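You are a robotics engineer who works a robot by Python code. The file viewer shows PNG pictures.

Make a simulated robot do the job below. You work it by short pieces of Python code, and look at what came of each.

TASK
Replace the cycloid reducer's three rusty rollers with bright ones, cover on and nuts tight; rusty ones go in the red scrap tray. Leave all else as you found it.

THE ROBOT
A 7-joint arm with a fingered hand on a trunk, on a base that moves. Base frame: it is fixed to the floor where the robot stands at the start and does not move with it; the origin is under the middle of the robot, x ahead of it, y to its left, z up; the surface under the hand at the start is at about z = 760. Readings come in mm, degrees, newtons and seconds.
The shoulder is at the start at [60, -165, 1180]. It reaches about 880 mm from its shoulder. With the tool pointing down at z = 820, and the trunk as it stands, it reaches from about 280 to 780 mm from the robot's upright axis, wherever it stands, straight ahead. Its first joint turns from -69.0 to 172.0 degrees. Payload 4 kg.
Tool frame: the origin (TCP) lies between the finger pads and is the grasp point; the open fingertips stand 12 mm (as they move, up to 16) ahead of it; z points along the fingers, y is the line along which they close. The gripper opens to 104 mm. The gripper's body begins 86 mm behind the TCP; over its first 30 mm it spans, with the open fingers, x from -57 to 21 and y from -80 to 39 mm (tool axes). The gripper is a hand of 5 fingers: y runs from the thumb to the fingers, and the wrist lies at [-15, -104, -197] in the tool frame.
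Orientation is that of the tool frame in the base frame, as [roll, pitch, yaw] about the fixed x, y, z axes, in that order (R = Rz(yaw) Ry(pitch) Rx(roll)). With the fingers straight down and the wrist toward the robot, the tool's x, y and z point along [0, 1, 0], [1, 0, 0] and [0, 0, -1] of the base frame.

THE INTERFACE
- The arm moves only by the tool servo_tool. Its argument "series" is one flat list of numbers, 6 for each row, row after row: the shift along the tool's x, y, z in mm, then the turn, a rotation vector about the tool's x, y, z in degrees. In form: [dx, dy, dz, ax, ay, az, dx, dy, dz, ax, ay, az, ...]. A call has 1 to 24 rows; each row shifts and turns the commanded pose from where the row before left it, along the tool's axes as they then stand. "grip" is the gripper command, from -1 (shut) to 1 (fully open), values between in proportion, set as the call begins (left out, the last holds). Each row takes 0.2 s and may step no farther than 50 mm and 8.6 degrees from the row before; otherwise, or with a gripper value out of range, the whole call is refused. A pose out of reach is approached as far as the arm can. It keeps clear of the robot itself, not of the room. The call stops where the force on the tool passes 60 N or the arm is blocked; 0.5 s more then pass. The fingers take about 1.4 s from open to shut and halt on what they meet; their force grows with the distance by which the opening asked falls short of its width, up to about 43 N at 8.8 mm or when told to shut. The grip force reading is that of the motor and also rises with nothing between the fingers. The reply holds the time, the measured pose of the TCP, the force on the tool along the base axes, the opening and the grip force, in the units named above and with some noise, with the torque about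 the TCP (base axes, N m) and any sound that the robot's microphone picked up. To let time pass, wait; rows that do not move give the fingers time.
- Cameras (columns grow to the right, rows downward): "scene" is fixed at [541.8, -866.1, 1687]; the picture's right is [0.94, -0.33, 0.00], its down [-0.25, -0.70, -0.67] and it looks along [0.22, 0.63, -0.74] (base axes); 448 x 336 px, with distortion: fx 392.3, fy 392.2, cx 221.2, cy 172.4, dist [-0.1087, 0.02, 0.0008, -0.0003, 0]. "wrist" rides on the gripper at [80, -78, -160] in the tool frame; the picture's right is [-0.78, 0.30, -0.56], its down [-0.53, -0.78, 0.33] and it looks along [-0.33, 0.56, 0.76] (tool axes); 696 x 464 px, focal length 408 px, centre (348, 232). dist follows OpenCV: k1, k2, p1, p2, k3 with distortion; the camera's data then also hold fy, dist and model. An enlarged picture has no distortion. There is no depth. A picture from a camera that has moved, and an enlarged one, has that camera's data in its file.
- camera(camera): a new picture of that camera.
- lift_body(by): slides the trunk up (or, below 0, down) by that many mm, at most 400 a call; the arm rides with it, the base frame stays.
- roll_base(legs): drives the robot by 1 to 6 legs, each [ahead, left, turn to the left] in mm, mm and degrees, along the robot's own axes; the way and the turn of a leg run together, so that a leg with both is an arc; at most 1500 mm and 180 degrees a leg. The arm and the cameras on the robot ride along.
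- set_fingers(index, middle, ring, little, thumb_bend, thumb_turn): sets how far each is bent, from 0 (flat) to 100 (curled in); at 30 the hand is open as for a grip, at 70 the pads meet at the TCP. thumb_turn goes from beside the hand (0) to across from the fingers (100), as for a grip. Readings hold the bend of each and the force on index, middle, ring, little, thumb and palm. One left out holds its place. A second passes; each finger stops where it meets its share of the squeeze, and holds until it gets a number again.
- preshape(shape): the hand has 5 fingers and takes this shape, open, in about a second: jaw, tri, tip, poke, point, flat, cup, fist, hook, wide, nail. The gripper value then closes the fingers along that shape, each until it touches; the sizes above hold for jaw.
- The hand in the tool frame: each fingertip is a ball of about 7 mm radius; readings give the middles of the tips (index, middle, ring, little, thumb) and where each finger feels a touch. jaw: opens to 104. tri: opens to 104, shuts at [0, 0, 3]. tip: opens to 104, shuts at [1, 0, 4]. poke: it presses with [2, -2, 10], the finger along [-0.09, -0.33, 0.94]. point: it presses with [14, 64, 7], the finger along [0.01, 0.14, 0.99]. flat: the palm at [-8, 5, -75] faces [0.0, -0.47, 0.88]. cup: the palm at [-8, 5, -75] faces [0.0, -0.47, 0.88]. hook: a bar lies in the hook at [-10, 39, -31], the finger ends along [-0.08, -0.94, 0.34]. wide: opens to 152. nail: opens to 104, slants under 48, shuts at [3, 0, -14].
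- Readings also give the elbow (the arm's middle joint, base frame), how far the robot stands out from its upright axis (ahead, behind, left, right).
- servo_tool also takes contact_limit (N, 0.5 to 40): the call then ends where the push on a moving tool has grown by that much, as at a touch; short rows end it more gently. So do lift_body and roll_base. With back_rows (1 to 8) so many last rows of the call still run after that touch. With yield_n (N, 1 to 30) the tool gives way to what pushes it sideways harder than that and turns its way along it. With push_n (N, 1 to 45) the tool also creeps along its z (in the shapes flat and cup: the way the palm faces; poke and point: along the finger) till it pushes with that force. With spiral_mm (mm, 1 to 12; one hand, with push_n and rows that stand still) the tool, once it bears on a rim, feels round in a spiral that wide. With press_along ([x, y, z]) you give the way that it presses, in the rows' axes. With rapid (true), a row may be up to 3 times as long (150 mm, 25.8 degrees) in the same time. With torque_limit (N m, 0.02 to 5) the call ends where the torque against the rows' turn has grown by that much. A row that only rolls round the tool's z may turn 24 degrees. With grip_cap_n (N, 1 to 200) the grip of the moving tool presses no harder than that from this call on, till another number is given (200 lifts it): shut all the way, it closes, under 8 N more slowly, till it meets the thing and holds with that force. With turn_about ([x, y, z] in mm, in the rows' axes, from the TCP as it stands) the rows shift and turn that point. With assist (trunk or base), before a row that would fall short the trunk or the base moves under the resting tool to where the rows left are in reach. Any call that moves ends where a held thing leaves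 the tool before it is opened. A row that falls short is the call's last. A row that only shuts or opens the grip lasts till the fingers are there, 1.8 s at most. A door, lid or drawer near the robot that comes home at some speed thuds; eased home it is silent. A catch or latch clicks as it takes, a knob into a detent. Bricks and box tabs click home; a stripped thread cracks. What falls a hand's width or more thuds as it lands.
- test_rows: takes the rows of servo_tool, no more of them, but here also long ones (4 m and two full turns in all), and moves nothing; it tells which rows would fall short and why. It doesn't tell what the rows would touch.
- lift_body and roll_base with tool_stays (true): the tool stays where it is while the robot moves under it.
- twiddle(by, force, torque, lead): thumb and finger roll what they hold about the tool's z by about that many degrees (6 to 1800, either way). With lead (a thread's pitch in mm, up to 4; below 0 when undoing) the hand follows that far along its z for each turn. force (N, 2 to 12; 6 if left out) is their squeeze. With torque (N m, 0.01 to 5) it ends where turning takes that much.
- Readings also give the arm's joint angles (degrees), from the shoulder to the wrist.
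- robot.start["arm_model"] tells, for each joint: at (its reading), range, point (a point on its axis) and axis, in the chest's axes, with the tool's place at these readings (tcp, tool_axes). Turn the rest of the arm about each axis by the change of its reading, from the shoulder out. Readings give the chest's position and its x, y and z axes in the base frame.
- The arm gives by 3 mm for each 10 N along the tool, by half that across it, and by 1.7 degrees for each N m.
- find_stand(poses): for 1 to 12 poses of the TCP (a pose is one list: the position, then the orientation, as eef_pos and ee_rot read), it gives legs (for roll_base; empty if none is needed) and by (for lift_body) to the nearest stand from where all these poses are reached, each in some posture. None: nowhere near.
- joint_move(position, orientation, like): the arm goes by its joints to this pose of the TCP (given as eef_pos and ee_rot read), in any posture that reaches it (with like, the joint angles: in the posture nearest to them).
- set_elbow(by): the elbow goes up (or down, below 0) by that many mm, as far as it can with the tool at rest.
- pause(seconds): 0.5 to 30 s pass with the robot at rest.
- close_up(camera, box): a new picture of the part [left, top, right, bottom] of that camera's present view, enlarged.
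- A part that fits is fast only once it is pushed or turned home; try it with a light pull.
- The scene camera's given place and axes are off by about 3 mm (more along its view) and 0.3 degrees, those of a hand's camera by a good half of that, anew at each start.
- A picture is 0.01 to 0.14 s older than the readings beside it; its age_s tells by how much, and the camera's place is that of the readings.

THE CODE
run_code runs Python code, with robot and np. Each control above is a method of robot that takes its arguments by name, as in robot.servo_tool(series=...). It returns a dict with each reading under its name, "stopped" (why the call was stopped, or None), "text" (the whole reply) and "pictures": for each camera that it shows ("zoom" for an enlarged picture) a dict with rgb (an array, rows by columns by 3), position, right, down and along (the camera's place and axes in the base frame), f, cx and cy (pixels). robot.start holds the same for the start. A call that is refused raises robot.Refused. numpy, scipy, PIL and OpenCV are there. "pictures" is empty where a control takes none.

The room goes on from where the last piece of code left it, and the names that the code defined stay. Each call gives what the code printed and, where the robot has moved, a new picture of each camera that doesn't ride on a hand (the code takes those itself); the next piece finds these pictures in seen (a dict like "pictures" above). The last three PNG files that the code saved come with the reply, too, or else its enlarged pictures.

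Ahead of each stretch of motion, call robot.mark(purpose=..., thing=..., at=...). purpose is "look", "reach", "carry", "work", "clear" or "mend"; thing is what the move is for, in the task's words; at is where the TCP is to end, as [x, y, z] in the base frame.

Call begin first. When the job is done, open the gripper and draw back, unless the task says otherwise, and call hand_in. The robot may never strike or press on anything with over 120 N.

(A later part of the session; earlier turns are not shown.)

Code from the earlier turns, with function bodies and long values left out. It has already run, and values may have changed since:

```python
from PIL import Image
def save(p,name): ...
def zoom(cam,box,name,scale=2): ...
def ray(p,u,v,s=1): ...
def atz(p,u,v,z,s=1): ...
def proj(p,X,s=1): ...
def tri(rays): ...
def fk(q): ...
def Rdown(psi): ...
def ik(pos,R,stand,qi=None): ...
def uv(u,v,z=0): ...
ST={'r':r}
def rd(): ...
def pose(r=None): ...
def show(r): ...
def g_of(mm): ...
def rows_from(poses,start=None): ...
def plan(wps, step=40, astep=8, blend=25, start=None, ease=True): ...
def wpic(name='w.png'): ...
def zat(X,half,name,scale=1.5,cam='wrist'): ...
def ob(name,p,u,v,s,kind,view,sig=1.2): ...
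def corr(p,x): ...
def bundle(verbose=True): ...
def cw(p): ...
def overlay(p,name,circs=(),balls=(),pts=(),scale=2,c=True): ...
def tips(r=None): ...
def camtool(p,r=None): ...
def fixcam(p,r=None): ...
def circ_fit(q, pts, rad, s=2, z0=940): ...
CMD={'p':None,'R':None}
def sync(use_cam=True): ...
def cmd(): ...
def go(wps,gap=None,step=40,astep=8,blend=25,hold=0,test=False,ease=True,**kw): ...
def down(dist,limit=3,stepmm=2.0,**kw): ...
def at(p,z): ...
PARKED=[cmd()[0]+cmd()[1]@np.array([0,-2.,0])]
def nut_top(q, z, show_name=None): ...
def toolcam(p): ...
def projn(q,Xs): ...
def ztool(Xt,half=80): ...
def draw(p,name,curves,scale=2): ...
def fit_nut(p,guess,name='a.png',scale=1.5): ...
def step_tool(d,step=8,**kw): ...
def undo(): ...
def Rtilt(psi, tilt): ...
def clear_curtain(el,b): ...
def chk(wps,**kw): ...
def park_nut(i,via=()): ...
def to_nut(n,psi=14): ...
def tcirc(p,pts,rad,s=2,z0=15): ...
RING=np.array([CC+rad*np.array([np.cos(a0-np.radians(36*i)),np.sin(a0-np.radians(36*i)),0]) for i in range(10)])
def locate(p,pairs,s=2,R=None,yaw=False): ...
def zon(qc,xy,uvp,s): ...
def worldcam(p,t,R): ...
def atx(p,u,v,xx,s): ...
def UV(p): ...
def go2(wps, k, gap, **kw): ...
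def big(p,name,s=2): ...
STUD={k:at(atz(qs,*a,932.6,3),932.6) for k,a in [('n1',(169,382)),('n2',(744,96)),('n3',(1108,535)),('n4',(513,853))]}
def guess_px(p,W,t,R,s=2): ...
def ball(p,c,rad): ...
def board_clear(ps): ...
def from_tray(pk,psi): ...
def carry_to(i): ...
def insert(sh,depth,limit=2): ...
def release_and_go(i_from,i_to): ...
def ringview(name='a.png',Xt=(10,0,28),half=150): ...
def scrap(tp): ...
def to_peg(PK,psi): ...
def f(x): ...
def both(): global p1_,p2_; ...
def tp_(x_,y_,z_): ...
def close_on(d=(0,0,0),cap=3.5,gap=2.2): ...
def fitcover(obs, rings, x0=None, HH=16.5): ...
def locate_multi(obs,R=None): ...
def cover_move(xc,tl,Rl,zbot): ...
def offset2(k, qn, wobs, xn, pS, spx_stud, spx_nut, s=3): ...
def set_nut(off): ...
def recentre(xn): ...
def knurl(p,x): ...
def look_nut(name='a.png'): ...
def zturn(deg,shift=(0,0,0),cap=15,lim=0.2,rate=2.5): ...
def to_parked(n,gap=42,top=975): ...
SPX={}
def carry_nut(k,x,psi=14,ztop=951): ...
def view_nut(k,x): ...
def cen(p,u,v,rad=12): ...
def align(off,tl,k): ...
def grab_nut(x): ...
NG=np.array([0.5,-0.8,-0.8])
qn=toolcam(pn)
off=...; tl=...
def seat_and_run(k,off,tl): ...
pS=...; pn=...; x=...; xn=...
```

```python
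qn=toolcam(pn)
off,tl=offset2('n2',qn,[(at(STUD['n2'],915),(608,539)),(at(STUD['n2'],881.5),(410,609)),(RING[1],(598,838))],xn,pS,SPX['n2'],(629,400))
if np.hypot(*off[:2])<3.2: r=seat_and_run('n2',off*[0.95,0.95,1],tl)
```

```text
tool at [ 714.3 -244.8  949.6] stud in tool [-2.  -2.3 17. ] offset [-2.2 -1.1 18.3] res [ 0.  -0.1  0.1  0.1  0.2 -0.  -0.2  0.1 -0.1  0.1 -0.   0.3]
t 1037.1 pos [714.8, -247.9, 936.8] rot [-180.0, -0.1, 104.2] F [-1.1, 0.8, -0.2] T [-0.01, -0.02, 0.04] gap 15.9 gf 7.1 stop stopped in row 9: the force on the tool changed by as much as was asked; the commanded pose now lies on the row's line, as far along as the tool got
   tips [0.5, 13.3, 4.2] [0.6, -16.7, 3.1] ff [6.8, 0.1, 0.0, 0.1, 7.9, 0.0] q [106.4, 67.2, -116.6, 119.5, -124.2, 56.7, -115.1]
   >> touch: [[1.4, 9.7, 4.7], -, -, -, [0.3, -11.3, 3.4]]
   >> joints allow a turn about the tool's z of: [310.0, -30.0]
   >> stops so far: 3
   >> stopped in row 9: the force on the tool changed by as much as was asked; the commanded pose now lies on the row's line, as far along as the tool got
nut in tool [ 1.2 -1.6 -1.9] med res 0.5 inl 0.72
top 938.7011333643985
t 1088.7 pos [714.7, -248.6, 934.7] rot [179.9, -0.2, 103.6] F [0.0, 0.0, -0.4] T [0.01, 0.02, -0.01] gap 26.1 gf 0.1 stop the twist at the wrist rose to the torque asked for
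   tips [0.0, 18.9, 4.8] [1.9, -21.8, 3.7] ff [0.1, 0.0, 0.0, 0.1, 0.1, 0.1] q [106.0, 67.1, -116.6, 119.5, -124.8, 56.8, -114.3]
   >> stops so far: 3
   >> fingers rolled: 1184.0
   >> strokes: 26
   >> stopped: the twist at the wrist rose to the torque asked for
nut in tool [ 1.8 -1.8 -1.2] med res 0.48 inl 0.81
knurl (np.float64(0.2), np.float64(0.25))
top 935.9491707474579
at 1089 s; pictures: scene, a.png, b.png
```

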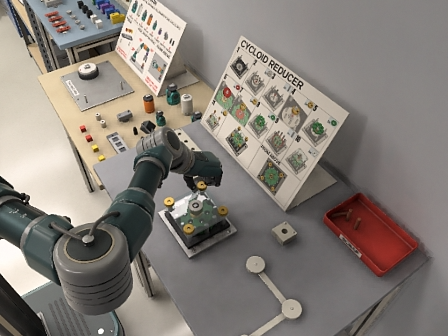

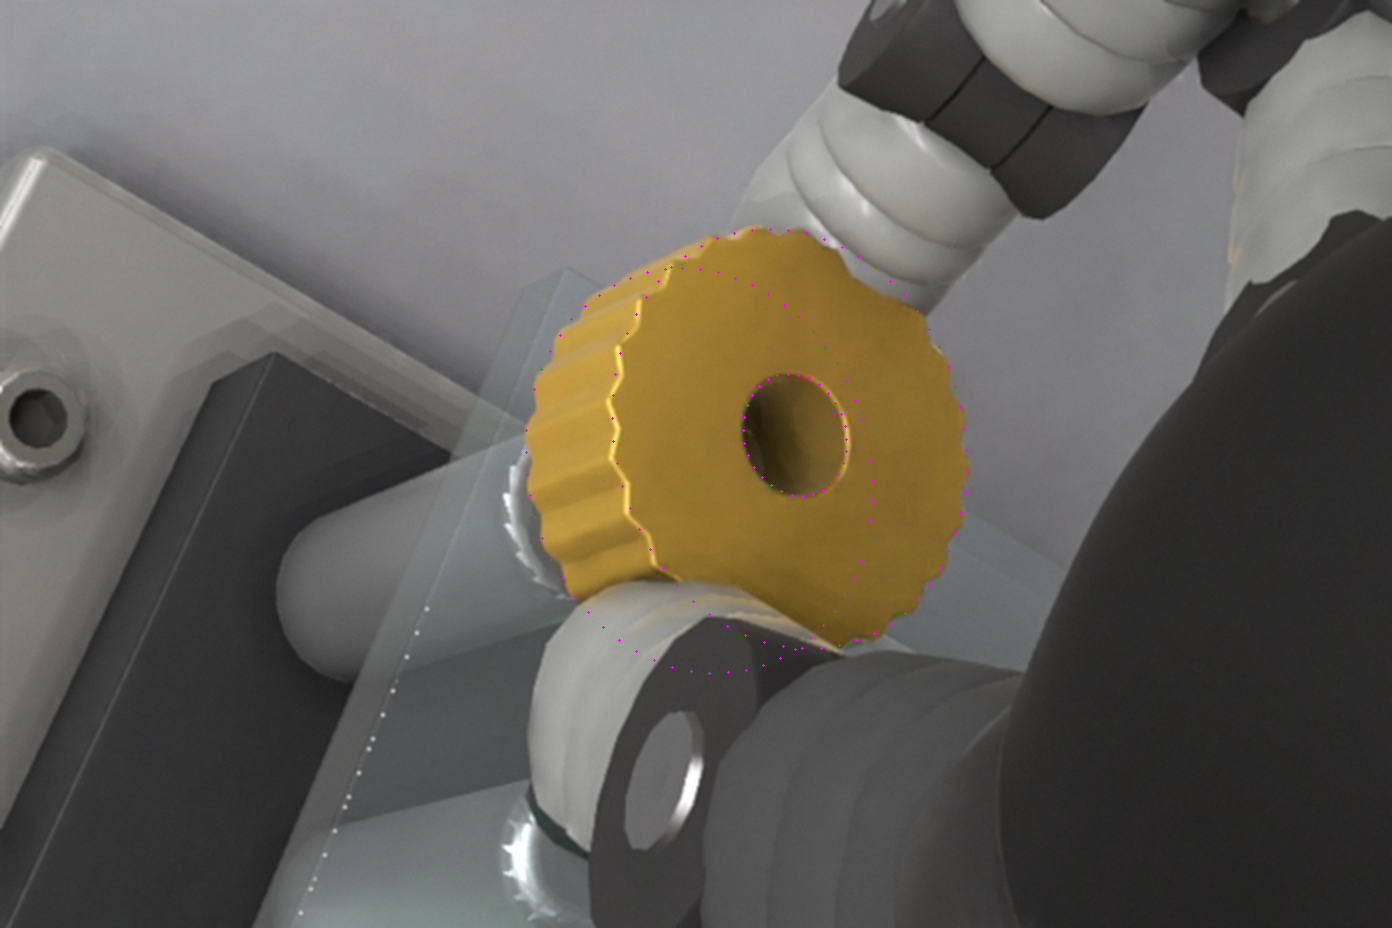

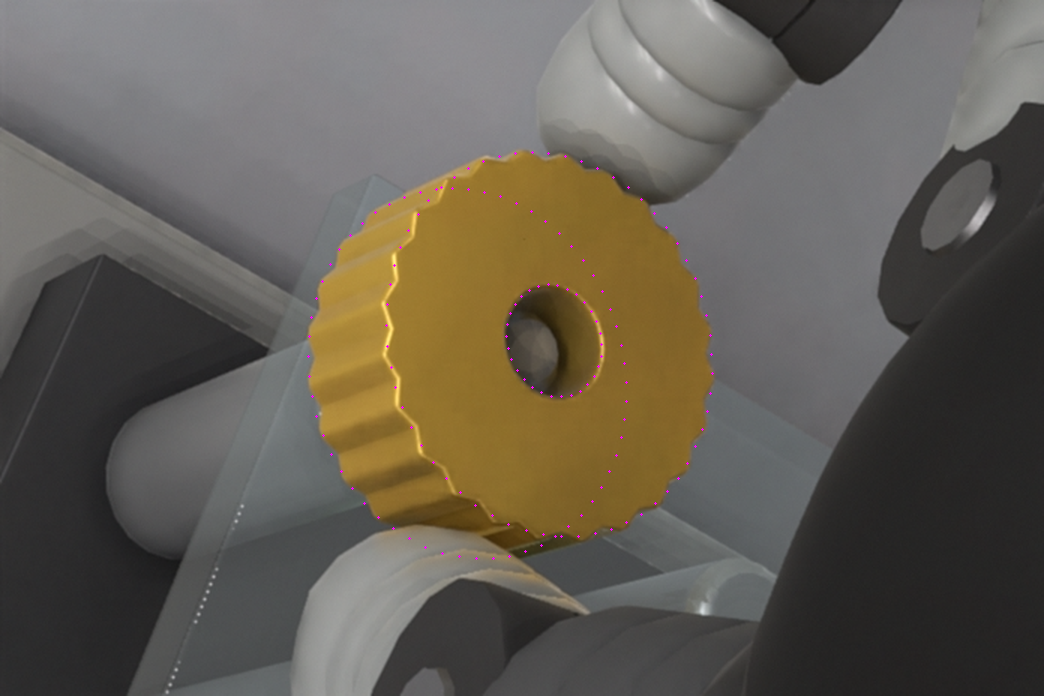

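```python
sync();c,R=cmd()
robot.mark(purpose='reach',thing='cover nut',at=[float(a) for a in at(STUD['n2'],935)])
tg=c+R@np.array([1.6,-1.8,0])
r=go([(at(tg,954),None)],step=10,gap=40,grip_cap_n=7)
show(robot.preshape(shape='tri'))
r=go([(at(tg,948),None)],step=3,gap=42,hold=3)
x=fit_nut(ztool([0,0,12],90),[0,0,12]);print(r['fingertips'])
```

```text
t 1089.8 pos [711.6, -247.8, 955.0] rot [180.0, -0.1, 103.8] F [-0.2, 0.8, 0.8] T [-0.03, -0.01, -0.03] gap 39.5 gf 0.0 stop None
   tips [0.1, 27.0, 4.0] [-0.2, -28.4, 3.8] ff [0.0, 0.0, 0.0, 0.1, 0.0, 0.1] q [108.0, 67.5, -115.1, 120.3, -121.9, 59.1, -115.8]
   >> joints allow a turn about the tool's z of: [310.0, -30.0]
   >> stops so far: 3
t 1090.7 pos [712.7, -247.2, 956.3] rot [-179.9, -0.1, 103.7] F [0.9, 0.3, 0.0] T [0.04, 0.02, -0.01] gap 95.3 gf 0.1 stop None
   tips [8.0, 56.9, 3.4] [-0.3, -59.4, 2.0] ff [0.0, 0.0, 0.1, 0.0, 0.1, 0.0] q [108.1, 67.5, -115.1, 120.3, -121.8, 59.1, -115.9]
   >> stops so far: 3
t 1092.9 pos [711.3, -247.1, 948.0] rot [-179.9, -0.1, 103.7] F [0.3, 0.2, 0.3] T [0.03, 0.04, 0.02] gap 39.9 gf 0.0 stop None
   tips [8.9, 27.0, 4.1] [-0.5, -26.1, 2.6] ff [0.1, 0.0, 0.0, 0.0, 0.0, 0.0] q [107.1, 67.4, -115.4, 120.3, -123.0, 58.5, -115.2]
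   >> mean force: [-0.03, 0.0, -0.17]
   >> joints allow a turn about the tool's z of: [310.0, -30.0]
   >> stops so far: 3
nut in tool [-0.7  0.5 12.8] med res 0.44 inl 0.96
[[8.9, 27.0, 4.1], [-9.3, 27.4, 3.6], [-24.7, -7.1, -56.3], [-35.8, -8.7, -61.6], [-0.5, -26.1, 2.6]]
at 1093 s; pictures: scene, a.png
```

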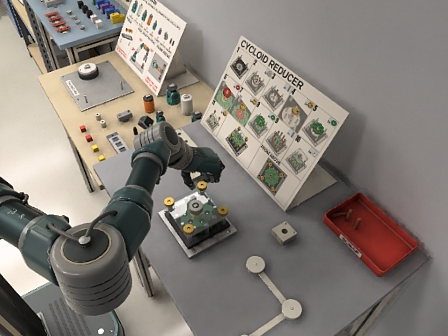

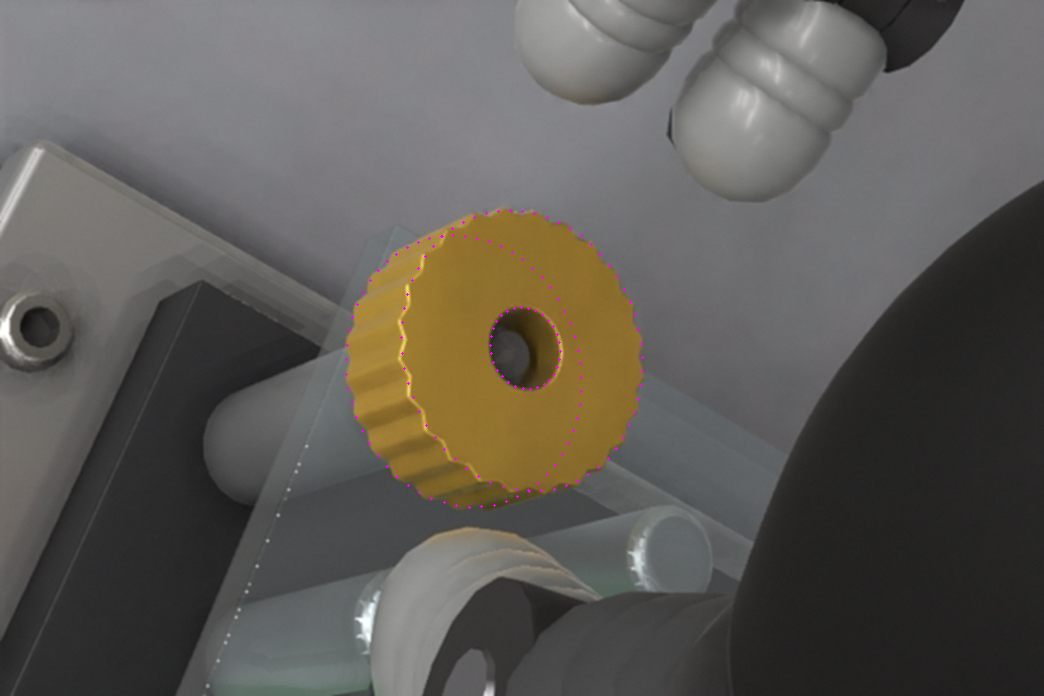

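```python
TG=np.array([-0.5,0.6,-0.8])
c,R=cmd();tg=c+R@(x-TG)
r=go([(tg,None)],step=5,contact_limit=3)
x=look_nut()
robot.mark(purpose='work',thing='cover nut',at=[float(a) for a in at(STUD['n2'],935)])
r=show(robot.servo_tool(series=[0.]*36,grip=-1,grip_cap_n=20));print(r['fingertips'])
x=look_nut()
r=zturn(19,cap=20,lim=0.25);print(r['fingertips'])
x=look_nut()
```

```text
t 1094.1 pos [712.2, -247.0, 934.9] rot [-179.8, -0.2, 103.7] F [-0.4, 0.4, -0.3] T [0.0, -0.01, -0.04] gap 42.5 gf 0.1 stop None
   tips [8.3, 27.3, 3.8] [0.1, -28.4, 3.2] ff [0.1, 0.1, 0.1, 0.1, 0.1, 0.0] q [105.4, 67.2, -115.8, 120.0, -125.0, 57.4, -114.0]
   >> joints allow a turn about the tool's z of: [310.0, -30.0]
   >> stops so far: 3
nut in tool [-0.3 -0.  -0.6] med res 0.49 inl 0.91
knurl (np.float64(15.0), np.float64(0.25))
t 1097.0 pos [712.4, -246.7, 934.9] rot [180.0, -0.1, 103.7] F [1.1, 1.8, 1.5] T [-0.01, -0.05, -0.05] gap 13.4 gf 19.9 stop None
   tips [10.3, 12.8, 3.9] [1.3, -15.7, 3.4] ff [8.6, 10.5, 0.0, 0.0, 17.5, 0.0] q [105.4, 67.2, -115.8, 120.1, -125.2, 57.5, -113.8]
   >> mean force: [1.04, 0.74, 0.43]
   >> touch: [[8.1, 8.8, 4.0], [-6.3, 10.2, 4.8], -, -, [-0.9, -10.7, 2.3]]
   >> joints allow a turn about the tool's z of: [310.0, -30.0]
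   >> stops so far: 3
[[10.3, 12.8, 3.9], [-9.4, 14.2, 4.0], [-25.3, -5.0, -64.8], [-37.0, -5.9, -70.1], [1.3, -15.7, 3.4]]
nut in tool [-0.9  0.   0.2] med res 0.89 inl 0.6
knurl (np.float64(0.0), np.float64(0.17))
t 1099.9 pos [712.2, -247.3, 934.6] rot [179.8, -0.2, 85.1] F [1.2, 2.8, 1.2] T [0.04, -0.01, 0.05] gap 12.0 gf 20.5 stop None
   tips [10.1, 11.8, 4.1] [-1.0, -14.6, 3.4] ff [15.4, 13.2, 0.0, 0.0, 17.7, 0.1] q [103.4, 62.5, -113.8, 121.1, -129.2, 71.3, -92.4]
   >> mean force: [0.33, 4.09, 0.42]
   >> touch: [[7.3, 10.4, 3.7], [-5.5, 10.0, 4.3], -, -, [-0.7, -10.2, 2.3]]
   >> joints allow a turn about the tool's z of: [290.0, -50.0]
   >> stops so far: 3
[[10.1, 11.8, 4.1], [-9.0, 12.5, 3.2], [-24.8, -4.1, -64.6], [-37.0, -5.9, -70.1], [-1.0, -14.6, 3.4]]
nut in tool [-0.   0.2 -0.3] med res 0.75 inl 0.66
knurl (np.float64(0.6), np.float64(0.23))
at 1100 s; pictures: scene, a.png
```

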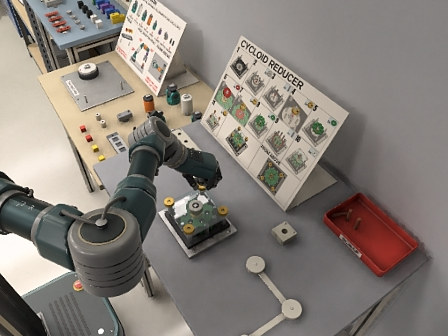

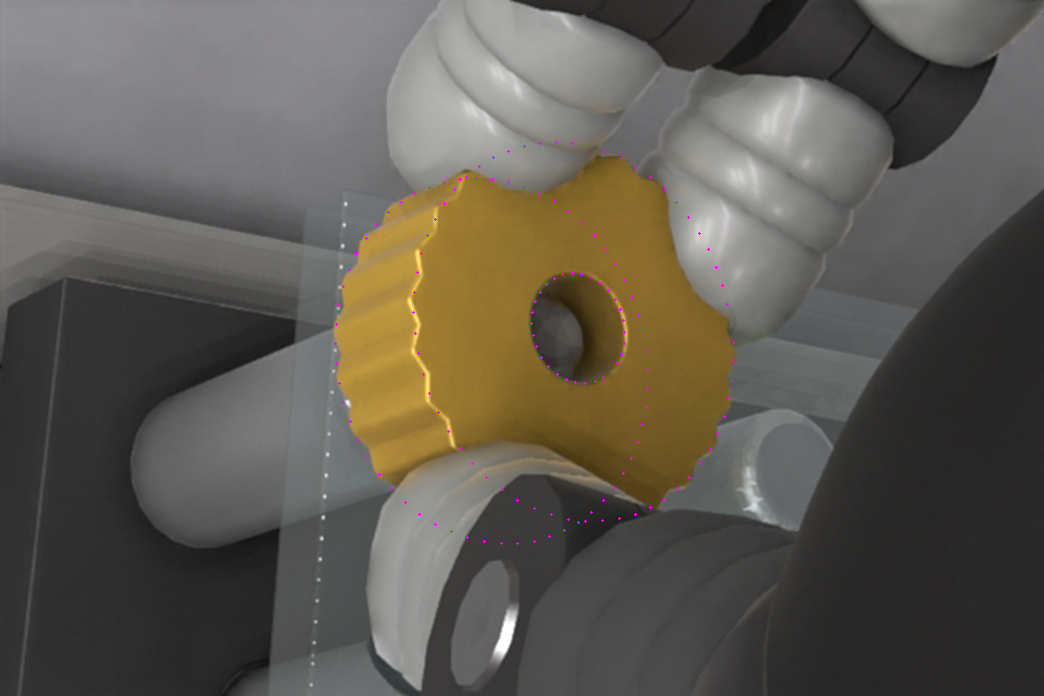

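```python
def zturn(deg,shift=(0,0,0),cap=20,lim=0.25,rate=2.5,hold=2):
    n_=int(np.ceil(deg/rate));rows=[float(shift[0])/n_,float(shift[1])/n_,float(shift[2])/n_,0,0,deg/n_]*n_
    r=robot.servo_tool(series=rows+[0.]*6*hold,grip_cap_n=cap,torque_limit=lim);sync()
    print('t',r['time'],'yaw',r['ee_rot'][2],'F',r['contact_force'],'T',r['ft_torque'],'ff',r['finger forces'],'tips',r['fingertips'][0],r['fingertips'][1],r['fingertips'][4],r['stopped'],[l for l in r['text'].split('\n') if 'sound' in l or 'heard' in l]);ST['r']=r;return r
for k in range(3):
    r=zturn(7,lim=0.15);x=look_nut()
    if r['stopped'] or r['ft_torque'][2]>0.22 or abs(r['fingertips'][4][0]-x[0])>4.5: break
```

```text
t 1101.1 yaw 78.2 F [2.5, 2.9, -0.1] T [-0.01, -0.01, 0.18] ff [17.0, 13.1, 0.0, 0.0, 17.6, 0.1] tips [10.1, 11.8, 4.1] [-8.8, 14.1, 4.4] [-2.3, -15.6, 1.5] None []
nut in tool [-0.5  0.3 -0.4] med res 0.97 inl 0.59
knurl (np.float64(1.9), np.float64(0.18))
t 1102.2 yaw 71.1 F [0.9, 3.0, -0.3] T [0.01, -0.04, 0.23] ff [17.1, 13.0, 0.0, 0.1, 18.9, 0.0] tips [10.3, 11.4, 3.3] [-8.8, 14.1, 4.4] [0.2, -14.6, 2.2] None []
nut in tool [-0.5  0.2 -0.6] med res 0.91 inl 0.6
knurl (np.float64(8.5), np.float64(0.18))
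at 1102 s; pictures: scene, a.png
```

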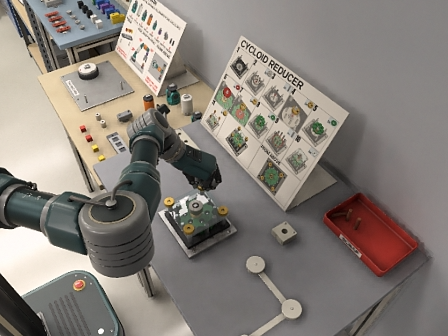

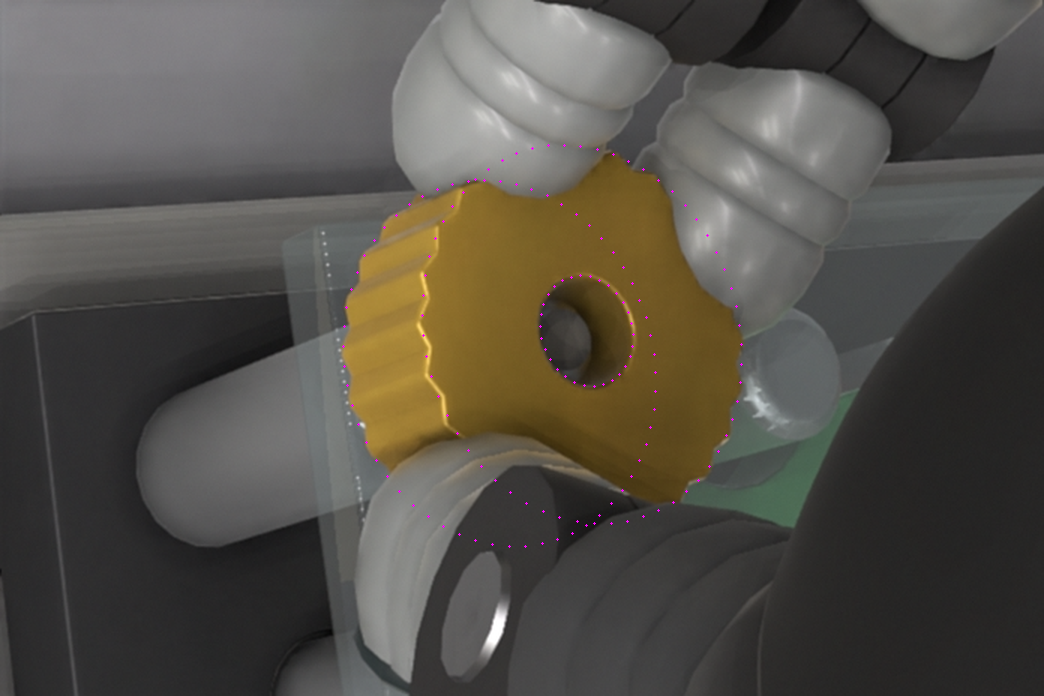

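```python
def next_nut(k,psi=14):
    c,R=cmd();n=STUD[k]
    robot.mark(purpose='clear',thing='cover nut',at=[float(c[0]),float(c[1]),968.])
    r=robot.servo_tool(series=[0.]*12,grip=g_of(42),grip_cap_n=20);sync();c,R=cmd()
    print('released',r['finger forces'],r['finger_gap'])
    if max(r['finger forces'])>1: return None
    look_nut('c.png')
    w=[(at(c,972),None),(at(n,972),psi),(at(n,951),psi)]
    if not chk(w,step=18,astep=7,blend=10): return None
    robot.mark(purpose='reach',thing='cover nut',at=[float(a) for a in at(n,935)])
    r=go(w,step=18,astep=7,blend=10,hold=1)
    x=fit_nut(ztool([0,0,14],90),[0,0,15],None)
    if np.hypot(x[0],x[1])>6 or not 10<x[2]<21: return None
    c,R=cmd();tg=c+R@(x-TG)
    r=go([(tg+[0,0,7],None),(tg,None)],step=5,blend=2,contact_limit=3)
    if r['stopped']: return None
    return look_nut()
def tighten(k,x,first=19,target=0.215):
    d=x-TG;d[2]=0
    if np.linalg.norm(d)<0.7: d[:]=0
    robot.mark(purpose='work',thing='cover nut',at=[float(a) for a in at(STUD[k],935)])
    r=robot.servo_tool(series=[float(a) for a in d]+[0,0,0]+[0.]*30,grip=-1,grip_cap_n=20);print('grip',r['finger forces'],r['ft_torque'])
    if r['finger forces'][4]<12: return
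    r=zturn(first,lim=0.26);x=look_nut()
    for i in range(4):
        if r['stopped'] or r['ft_torque'][2]>=target or abs(r['fingertips'][4][0]-x[0])>4.5: break
        r=zturn(5.5,lim=0.2);x=look_nut()
    print('elbow',UV(np.array(r['elbow'])))
x=next_nut('n4')
if x is not None: tighten('n4',x,first=26)
```

```text
released [0.1, 0.0, 0.0, 0.0, 0.0, 0.1] 41.5
nut in tool [ 0.3 -0.4 -0.9] med res 0.46 inl 0.88
knurl (np.float64(7.9), np.float64(0.25))
t 1107.0 pos [642.4, -361.8, 951.7] rot [179.9, 0.1, 103.7] F [0.3, 0.3, 0.3] T [-0.04, 0.01, -0.02] gap 41.5 gf 0.1 stop None
   tips [9.3, 27.0, 4.6] [-0.4, -28.8, 2.6] ff [0.1, 0.0, 0.0, 0.0, 0.0, 0.0] q [107.8, 95.1, -113.3, 131.0, -120.3, 58.4, -135.2]
   >> joints allow a turn about the tool's z of: [320.0, -20.0]
   >> stops so far: 3
nut in tool [-0.4  1.2 16.2] med res 0.38 inl 0.97
t 1108.5 pos [643.1, -360.7, 934.5] rot [179.9, 0.0, 103.7] F [-0.3, 0.3, 0.5] T [0.01, 0.03, -0.01] gap 41.5 gf 0.1 stop None
   tips [9.3, 27.0, 4.6] [-0.4, -28.8, 2.6] ff [0.1, 0.0, 0.0, 0.1, 0.1, 0.1] q [105.7, 94.4, -114.9, 130.4, -123.4, 55.7, -133.3]
   >> joints allow a turn about the tool's z of: [320.0, -20.0]
   >> stops so far: 3
nut in tool [-0.8 -0.5 -1.1] med res 0.54 inl 0.89
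knurl (np.float64(2.0), np.float64(0.26))
grip [8.2, 8.3, 0.0, 0.0, 14.9, 0.1] [0.02, -0.04, -0.01]
t 1113.7 yaw 78.2 F [2.4, 6.3, -1.3] T [-0.01, -0.04, 0.18] ff [17.1, 9.5, 0.0, 0.0, 17.8, 0.0] tips [9.4, 11.9, 4.4] [-9.7, 13.2, 4.5] [-1.6, -14.2, 2.2] None []
nut in tool [-1.2  0.5 -1.2] med res 0.84 inl 0.66
knurl (np.float64(3.0), np.float64(0.18))
t 1114.8 yaw 72.6 F [3.9, 5.5, 1.0] T [0.04, -0.05, 0.2] ff [20.6, 11.3, 0.1, 0.1, 18.1, 0.1] tips [7.4, 14.0, 3.1] [-9.7, 13.2, 4.5] [0.7, -13.8, 1.8] None []
nut in tool [-1.9  0.4 -0.7] med res 1.08 inl 0.54
knurl (np.float64(8.2), np.float64(0.17))
t 1116.1 yaw 67.4 F [3.4, 4.4, -0.5] T [0.0, -0.03, 0.15] ff [17.8, 11.5, 0.0, 0.0, 17.8, 0.0] tips [8.7, 12.7, 4.5] [-9.1, 13.5, 3.3] [0.7, -13.8, 1.8] None []
nut in tool [-0.9  0.5 -0.6] med res 0.76 inl 0.59
knurl (np.float64(11.4), np.float64(0.18))
t 1117.1 yaw 61.7 F [3.1, 6.4, -0.4] T [0.02, -0.05, 0.25] ff [18.6, 11.7, 0.0, 0.1, 18.7, 0.0] tips [8.6, 11.9, 3.8] [-9.1, 13.5, 3.3] [-0.1, -15.6, 1.7] None []
nut in tool [-1.3  0.4 -0.6] med res 0.74 inl 0.58
knurl (np.float64(11.8), np.float64(0.21))
elbow [ 242. -684. 1192.]
at 1117 s; pictures: scene, c.png, a.png
```

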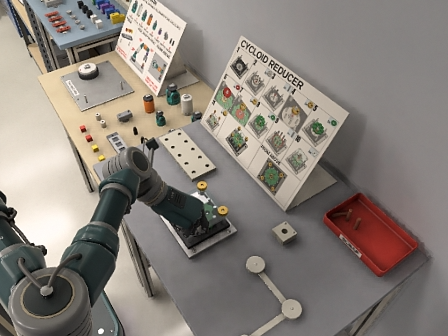

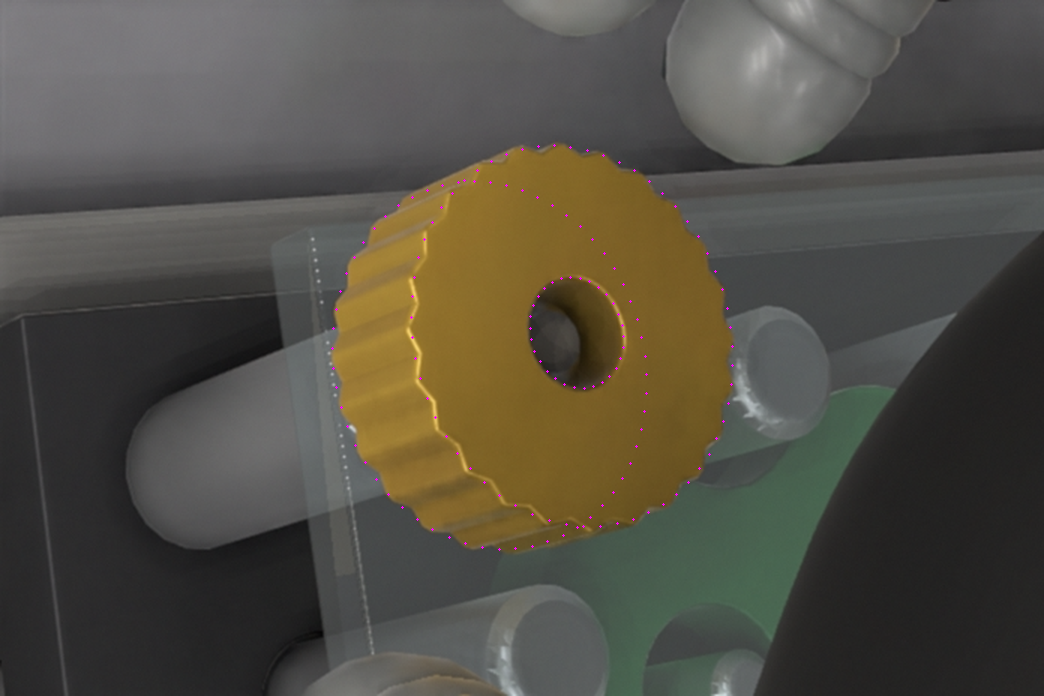

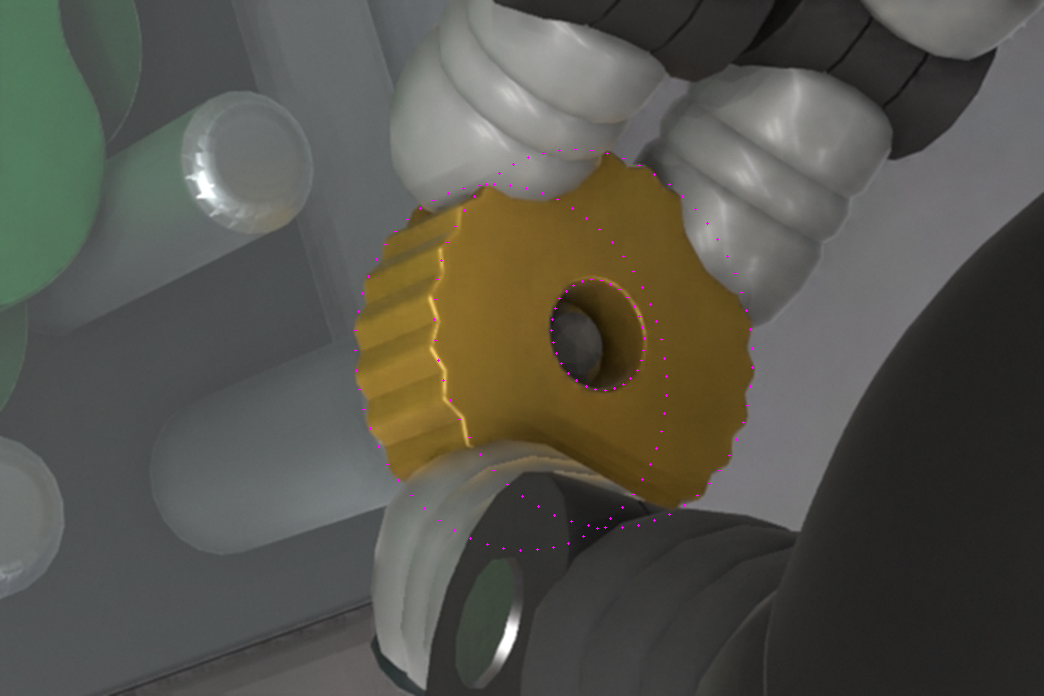

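```python
x=next_nut('n1')
if x is not None: tighten('n1',x,first=36)
```

```text
released [0.0, 0.0, 0.0, 0.0, 0.0, 0.0] 43.2
nut in tool [-0.4  0.8 -0.8] med res 0.44 inl 0.93
knurl (np.float64(11.2), np.float64(0.25))
t 1122.0 pos [620.7, -271.4, 950.1] rot [-179.7, 0.1, 103.5] F [0.0, 0.4, -0.6] T [0.03, 0.01, -0.02] gap 43.2 gf 0.0 stop None
   tips [9.7, 28.2, 3.4] [-0.6, -28.1, 2.8] ff [0.1, 0.0, 0.0, 0.0, 0.1, 0.0] q [102.6, 80.1, -111.3, 138.1, -129.5, 65.9, -111.6]
   >> joints allow a turn about the tool's z of: [310.0, -30.0]
   >> stops so far: 3
nut in tool [ 0.4  1.  15.3] med res 0.36 inl 0.92
t 1123.3 pos [620.6, -272.4, 934.1] rot [-179.7, 0.1, 103.4] F [0.4, 0.2, -1.0] T [-0.04, 0.02, 0.0] gap 43.2 gf 0.1 stop None
   tips [9.7, 28.2, 3.4] [-0.6, -28.1, 2.8] ff [0.1, 0.1, 0.1, 0.0, 0.0, 0.1] q [100.9, 79.4, -113.8, 137.4, -133.6, 63.8, -109.4]
   >> joints allow a turn about the tool's z of: [310.0, -30.0]
   >> stops so far: 3
nut in tool [ 0.7  0.2 -1.6] med res 0.56 inl 0.86
knurl (np.float64(13.7), np.float64(0.25))
grip [1.3, 0.6, 0.1, 0.1, 0.9, 0.0] [-0.04, 0.0, 0.01]
at 1125 s; pictures: scene, c.png, a.png
```

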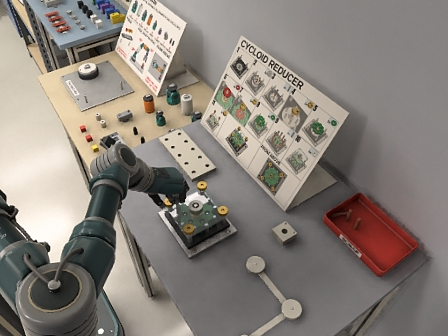

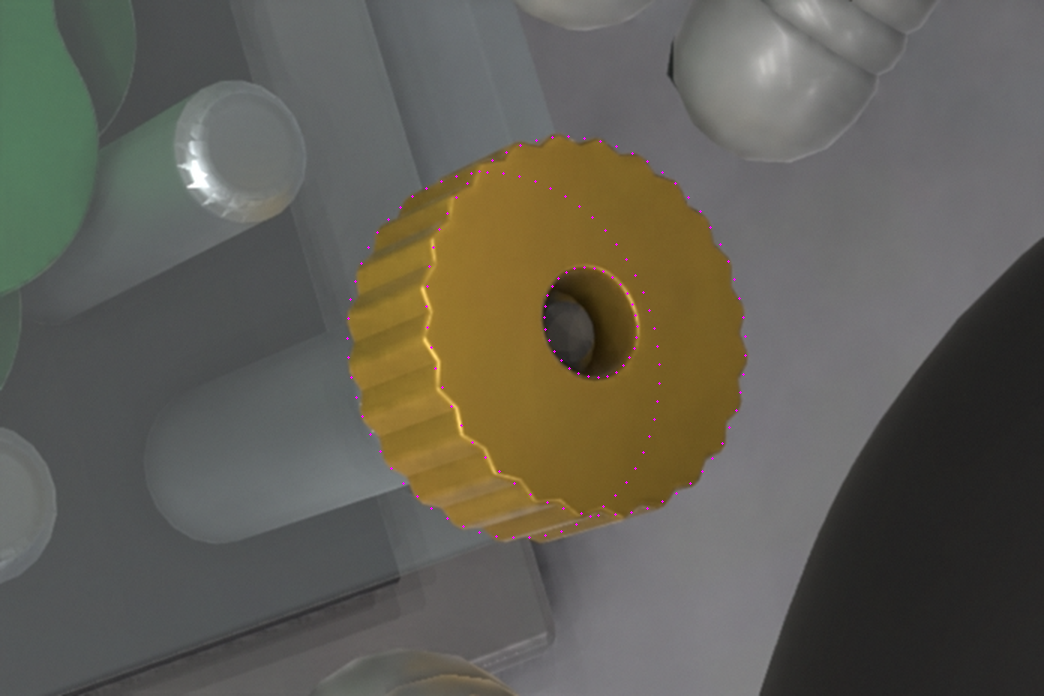

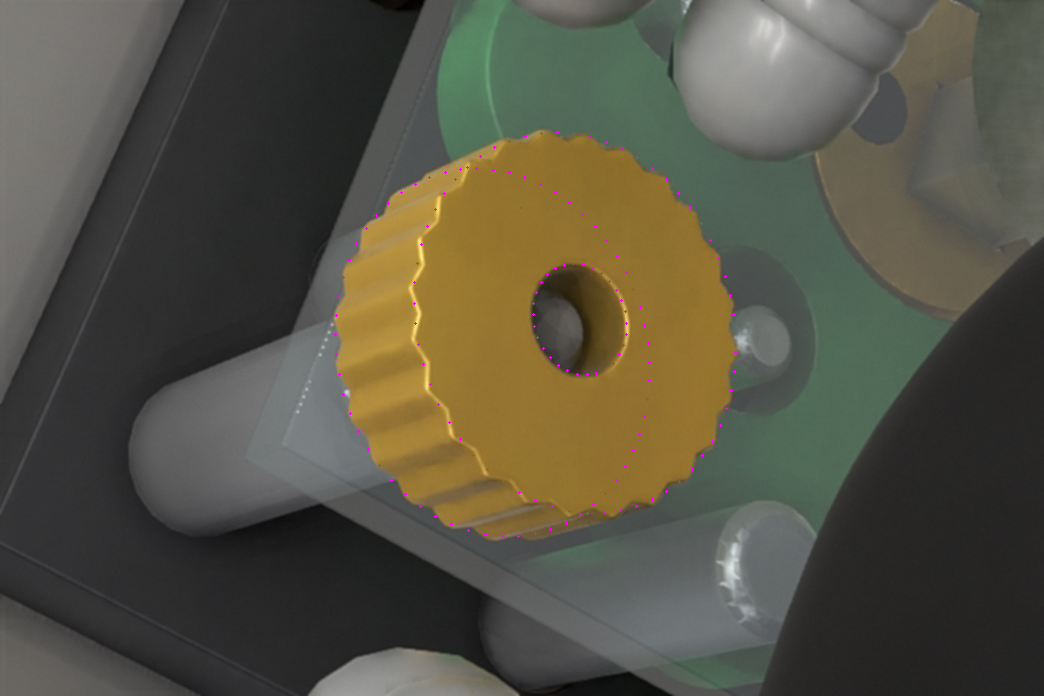

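```python
def tighten(k,x,first=36,target=0.215):
    d=x-TG;d[2]=0
    robot.mark(purpose='work',thing='cover nut',at=[float(a) for a in at(STUD[k],935)])
    if np.linalg.norm(d)>=0.7: r=robot.servo_tool(series=[float(a) for a in d]+[0,0,0]+[0.]*18,grip=-1,grip_cap_n=20)
    r=robot.servo_tool(series=[0.]*18,grip=-1,grip_cap_n=20);print('grip',r['finger forces'],r['ft_torque'])
    if r['finger forces'][4]<12: return
    r=zturn(first,lim=0.28);x=look_nut()
    for i in range(3):
        if r['ft_torque'][2]>=target or abs(r['fingertips'][4][0]-x[0])>4.5: break
        r=zturn(5.5,lim=0.2);x=look_nut()
    print('elbow',UV(np.array(r['elbow'])))
tighten('n1',TG.copy())
```

```text
grip [9.3, 9.8, 0.1, 0.1, 18.0, 0.1] [-0.03, 0.0, 0.0]
t 1129.6 yaw 67.6 F [2.3, 5.6, 0.7] T [0.0, -0.02, 0.1] ff [13.0, 11.8, 0.0, 0.0, 17.1, 0.0] tips [10.4, 11.9, 2.7] [-9.1, 15.6, 4.3] [0.8, -14.3, 3.0] None []
nut in tool [-1.3  1.2 -0.7] med res 1.11 inl 0.58
knurl (np.float64(14.1), np.float64(0.16))
t 1130.7 yaw 62.3 F [0.0, 6.5, -0.2] T [0.02, -0.01, 0.14] ff [12.3, 11.6, 0.1, 0.0, 17.4, 0.0] tips [10.4, 11.9, 2.7] [-8.1, 14.6, 3.9] [-1.0, -14.2, 2.8] None []
nut in tool [-1.8  1.1 -0.8] med res 1.02 inl 0.6
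knurl (np.float64(14.4), np.float64(0.23))
t 1131.9 yaw 57.2 F [3.4, 6.3, -0.5] T [0.01, -0.03, 0.16] ff [14.4, 11.4, 0.0, 0.1, 18.1, 0.0] tips [10.4, 11.9, 2.7] [-9.1, 16.3, 4.5] [-2.4, -14.4, 2.8] None []
nut in tool [-2.   1.3 -0.8] med res 0.94 inl 0.58
knurl (np.float64(14.9), np.float64(0.17))
t 1133.0 yaw 51.7 F [4.3, 5.1, -0.7] T [-0.02, -0.01, 0.26] ff [19.6, 12.9, 0.1, 0.0, 19.5, 0.0] tips [8.5, 12.1, 3.7] [-9.1, 16.3, 4.5] [-2.4, -13.2, 2.0] None []
nut in tool [-2.8  1.5 -0.4] med res 1.29 inl 0.53
knurl (np.float64(0.7), np.float64(0.17))
elbow [ 361. -632. 1204.]
at 1133 s; pictures: scene, a.png
```

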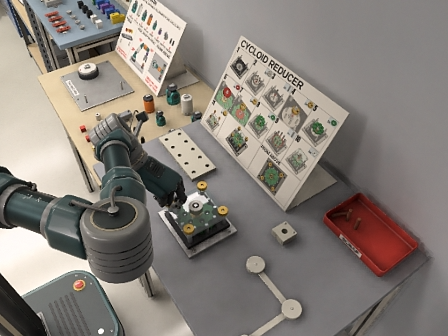

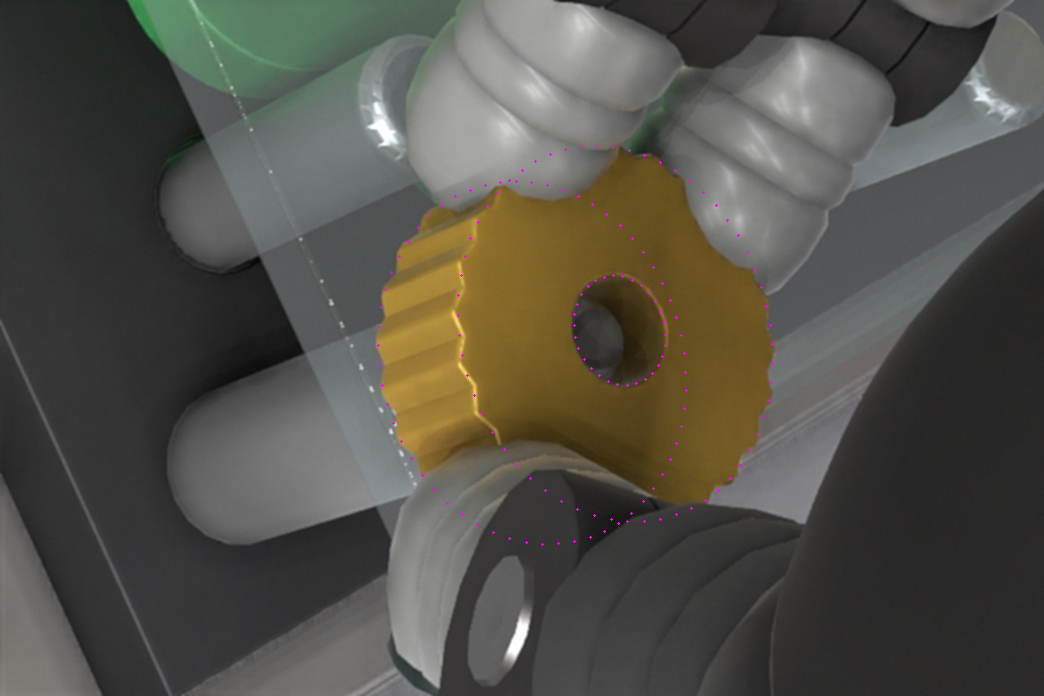

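```python
x=next_nut('n3')
if x is not None: tighten('n3',x,first=36,target=0.23)
```

```text
released [0.1, 0.1, 0.0, 0.0, 0.0, 0.0] 43.8
nut in tool [-2.8  1.4 -1.6] med res 0.49 inl 0.83
knurl (np.float64(0.7), np.float64(0.26))
t 1138.0 pos [734.2, -343.0, 950.8] rot [180.0, 0.5, 103.4] F [0.0, -0.7, 0.7] T [0.02, 0.01, 0.01] gap 43.8 gf 0.1 stop None
   tips [8.5, 28.7, 4.7] [0.9, -28.7, 3.0] ff [0.0, 0.1, 0.0, 0.1, 0.1, 0.0] q [101.6, 79.8, -108.5, 114.2, -116.9, 54.0, -135.3]
   >> joints allow a turn about the tool's z of: [330.0, -20.0]
   >> stops so far: 3
nut in tool [ 3.4  2.6 15. ] med res 0.38 inl 0.99
t 1140.1 pos [733.4, -340.7, 935.1] rot [-180.0, 0.3, 103.3] F [0.0, 0.1, 0.5] T [0.04, 0.01, 0.0] gap 43.8 gf 0.1 stop None
   tips [8.5, 28.7, 4.7] [0.9, -28.7, 3.0] ff [0.0, 0.1, 0.1, 0.1, 0.0, 0.0] q [99.6, 79.1, -109.1, 114.1, -119.2, 52.4, -133.1]
   >> joints allow a turn about the tool's z of: [330.0, -20.0]
   >> stops so far: 3
nut in tool [-0.1  1.8  0. ] med res 0.55 inl 0.87
knurl (np.float64(8.3), np.float64(0.25))
grip [6.5, 7.2, 0.0, 0.1, 13.6, 0.0] [0.01, 0.0, 0.01]
t 1148.4 yaw 68.0 F [2.0, 4.3, -0.3] T [0.02, -0.01, 0.25] ff [18.2, 12.7, 0.0, 0.0, 17.4, 0.0] tips [10.0, 12.3, 3.2] [-8.0, 14.9, 4.4] [0.7, -13.6, 2.2] None []
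nut in tool [-1.1  0.9  0. ] med res 0.92 inl 0.59
knurl (np.float64(7.7), np.float64(0.22))
elbow [ 299. -664. 1198.]
at 1148 s; pictures: scene, c.png, a.png
```

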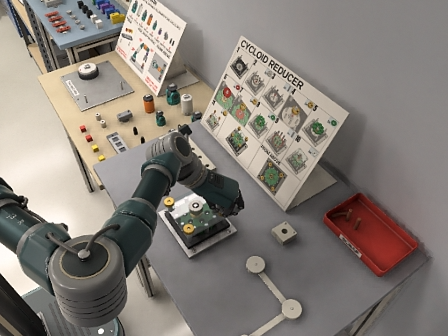

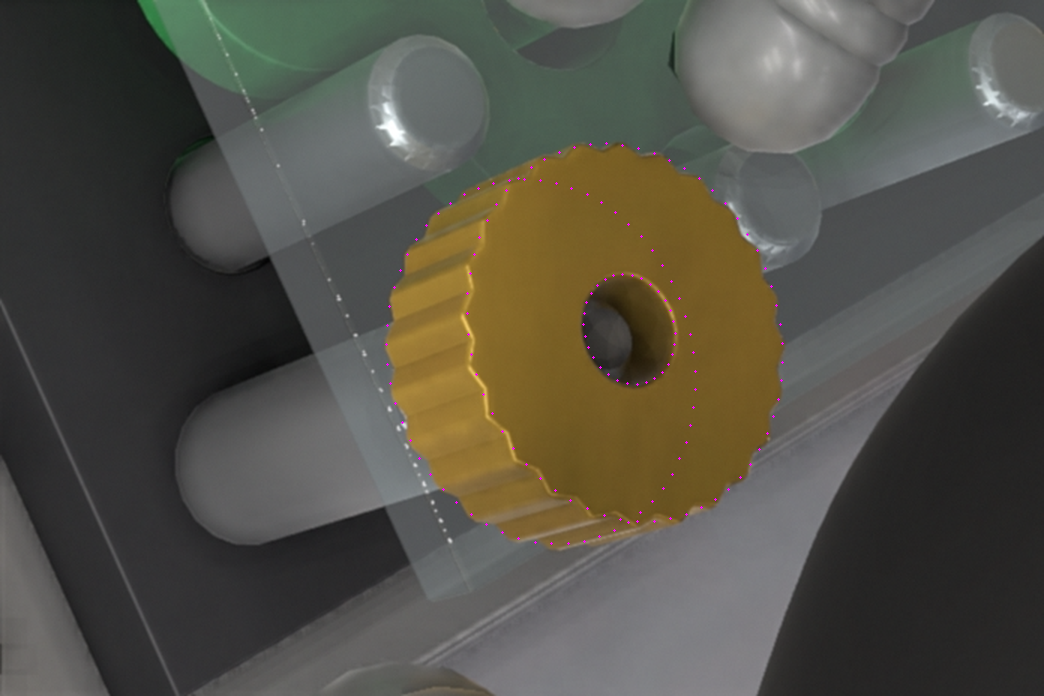

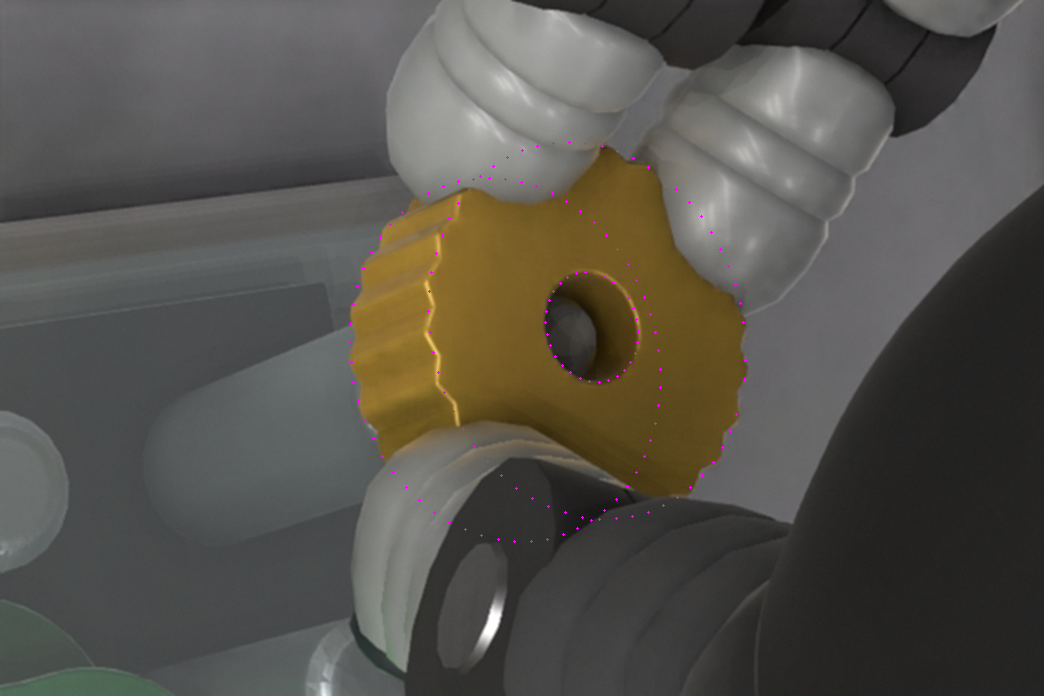

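```python
c,R=cmd();end=np.array([545.,-255.,1050.])
robot.mark(purpose='clear',thing='cover nut',at=[float(a) for a in end])
r=robot.servo_tool(series=[0.]*12,grip=g_of(42),grip_cap_n=20);sync();c,R=cmd();print(r['finger forces'])
look_nut(None)
w=[(at(c,1010),None),(end,5)]
if max(r['finger forces'])<1 and chk(w,step=22,blend=25):
    r=go2(w,3,104,step=22,blend=25)
pw=robot.camera(camera='wrist')['pictures']['wrist']; big(pw,'w.png')
zoom('scene',[155,175,245,243],'b.png',3)
now=robot.camera(camera='scene')['pictures']['scene']
Image.fromarray(np.hstack([robot.start['pictures']['scene']['rgb'],now['rgb']])).resize((1792,672),Image.LANCZOS).save('c.png')
```

```text
[0.0, 0.0, 0.1, 0.1, 0.1, 0.1]
nut in tool [-1.4 -0.3 -1.1] med res 0.42 inl 0.91
knurl (np.float64(6.5), np.float64(0.26))
TEST would fall short: row 12, 13, 14, 15 (row 12: joint 4 at its end (1 is at the shoulder); short by 9.0 mm and 1.0 degrees; the last pose is in reach with the trunk moved by -100.0 mm; with assist the robot looks for a place from which the rows are in reach)
at 1151 s; pictures: scene, w.png, b.png, c.png
```

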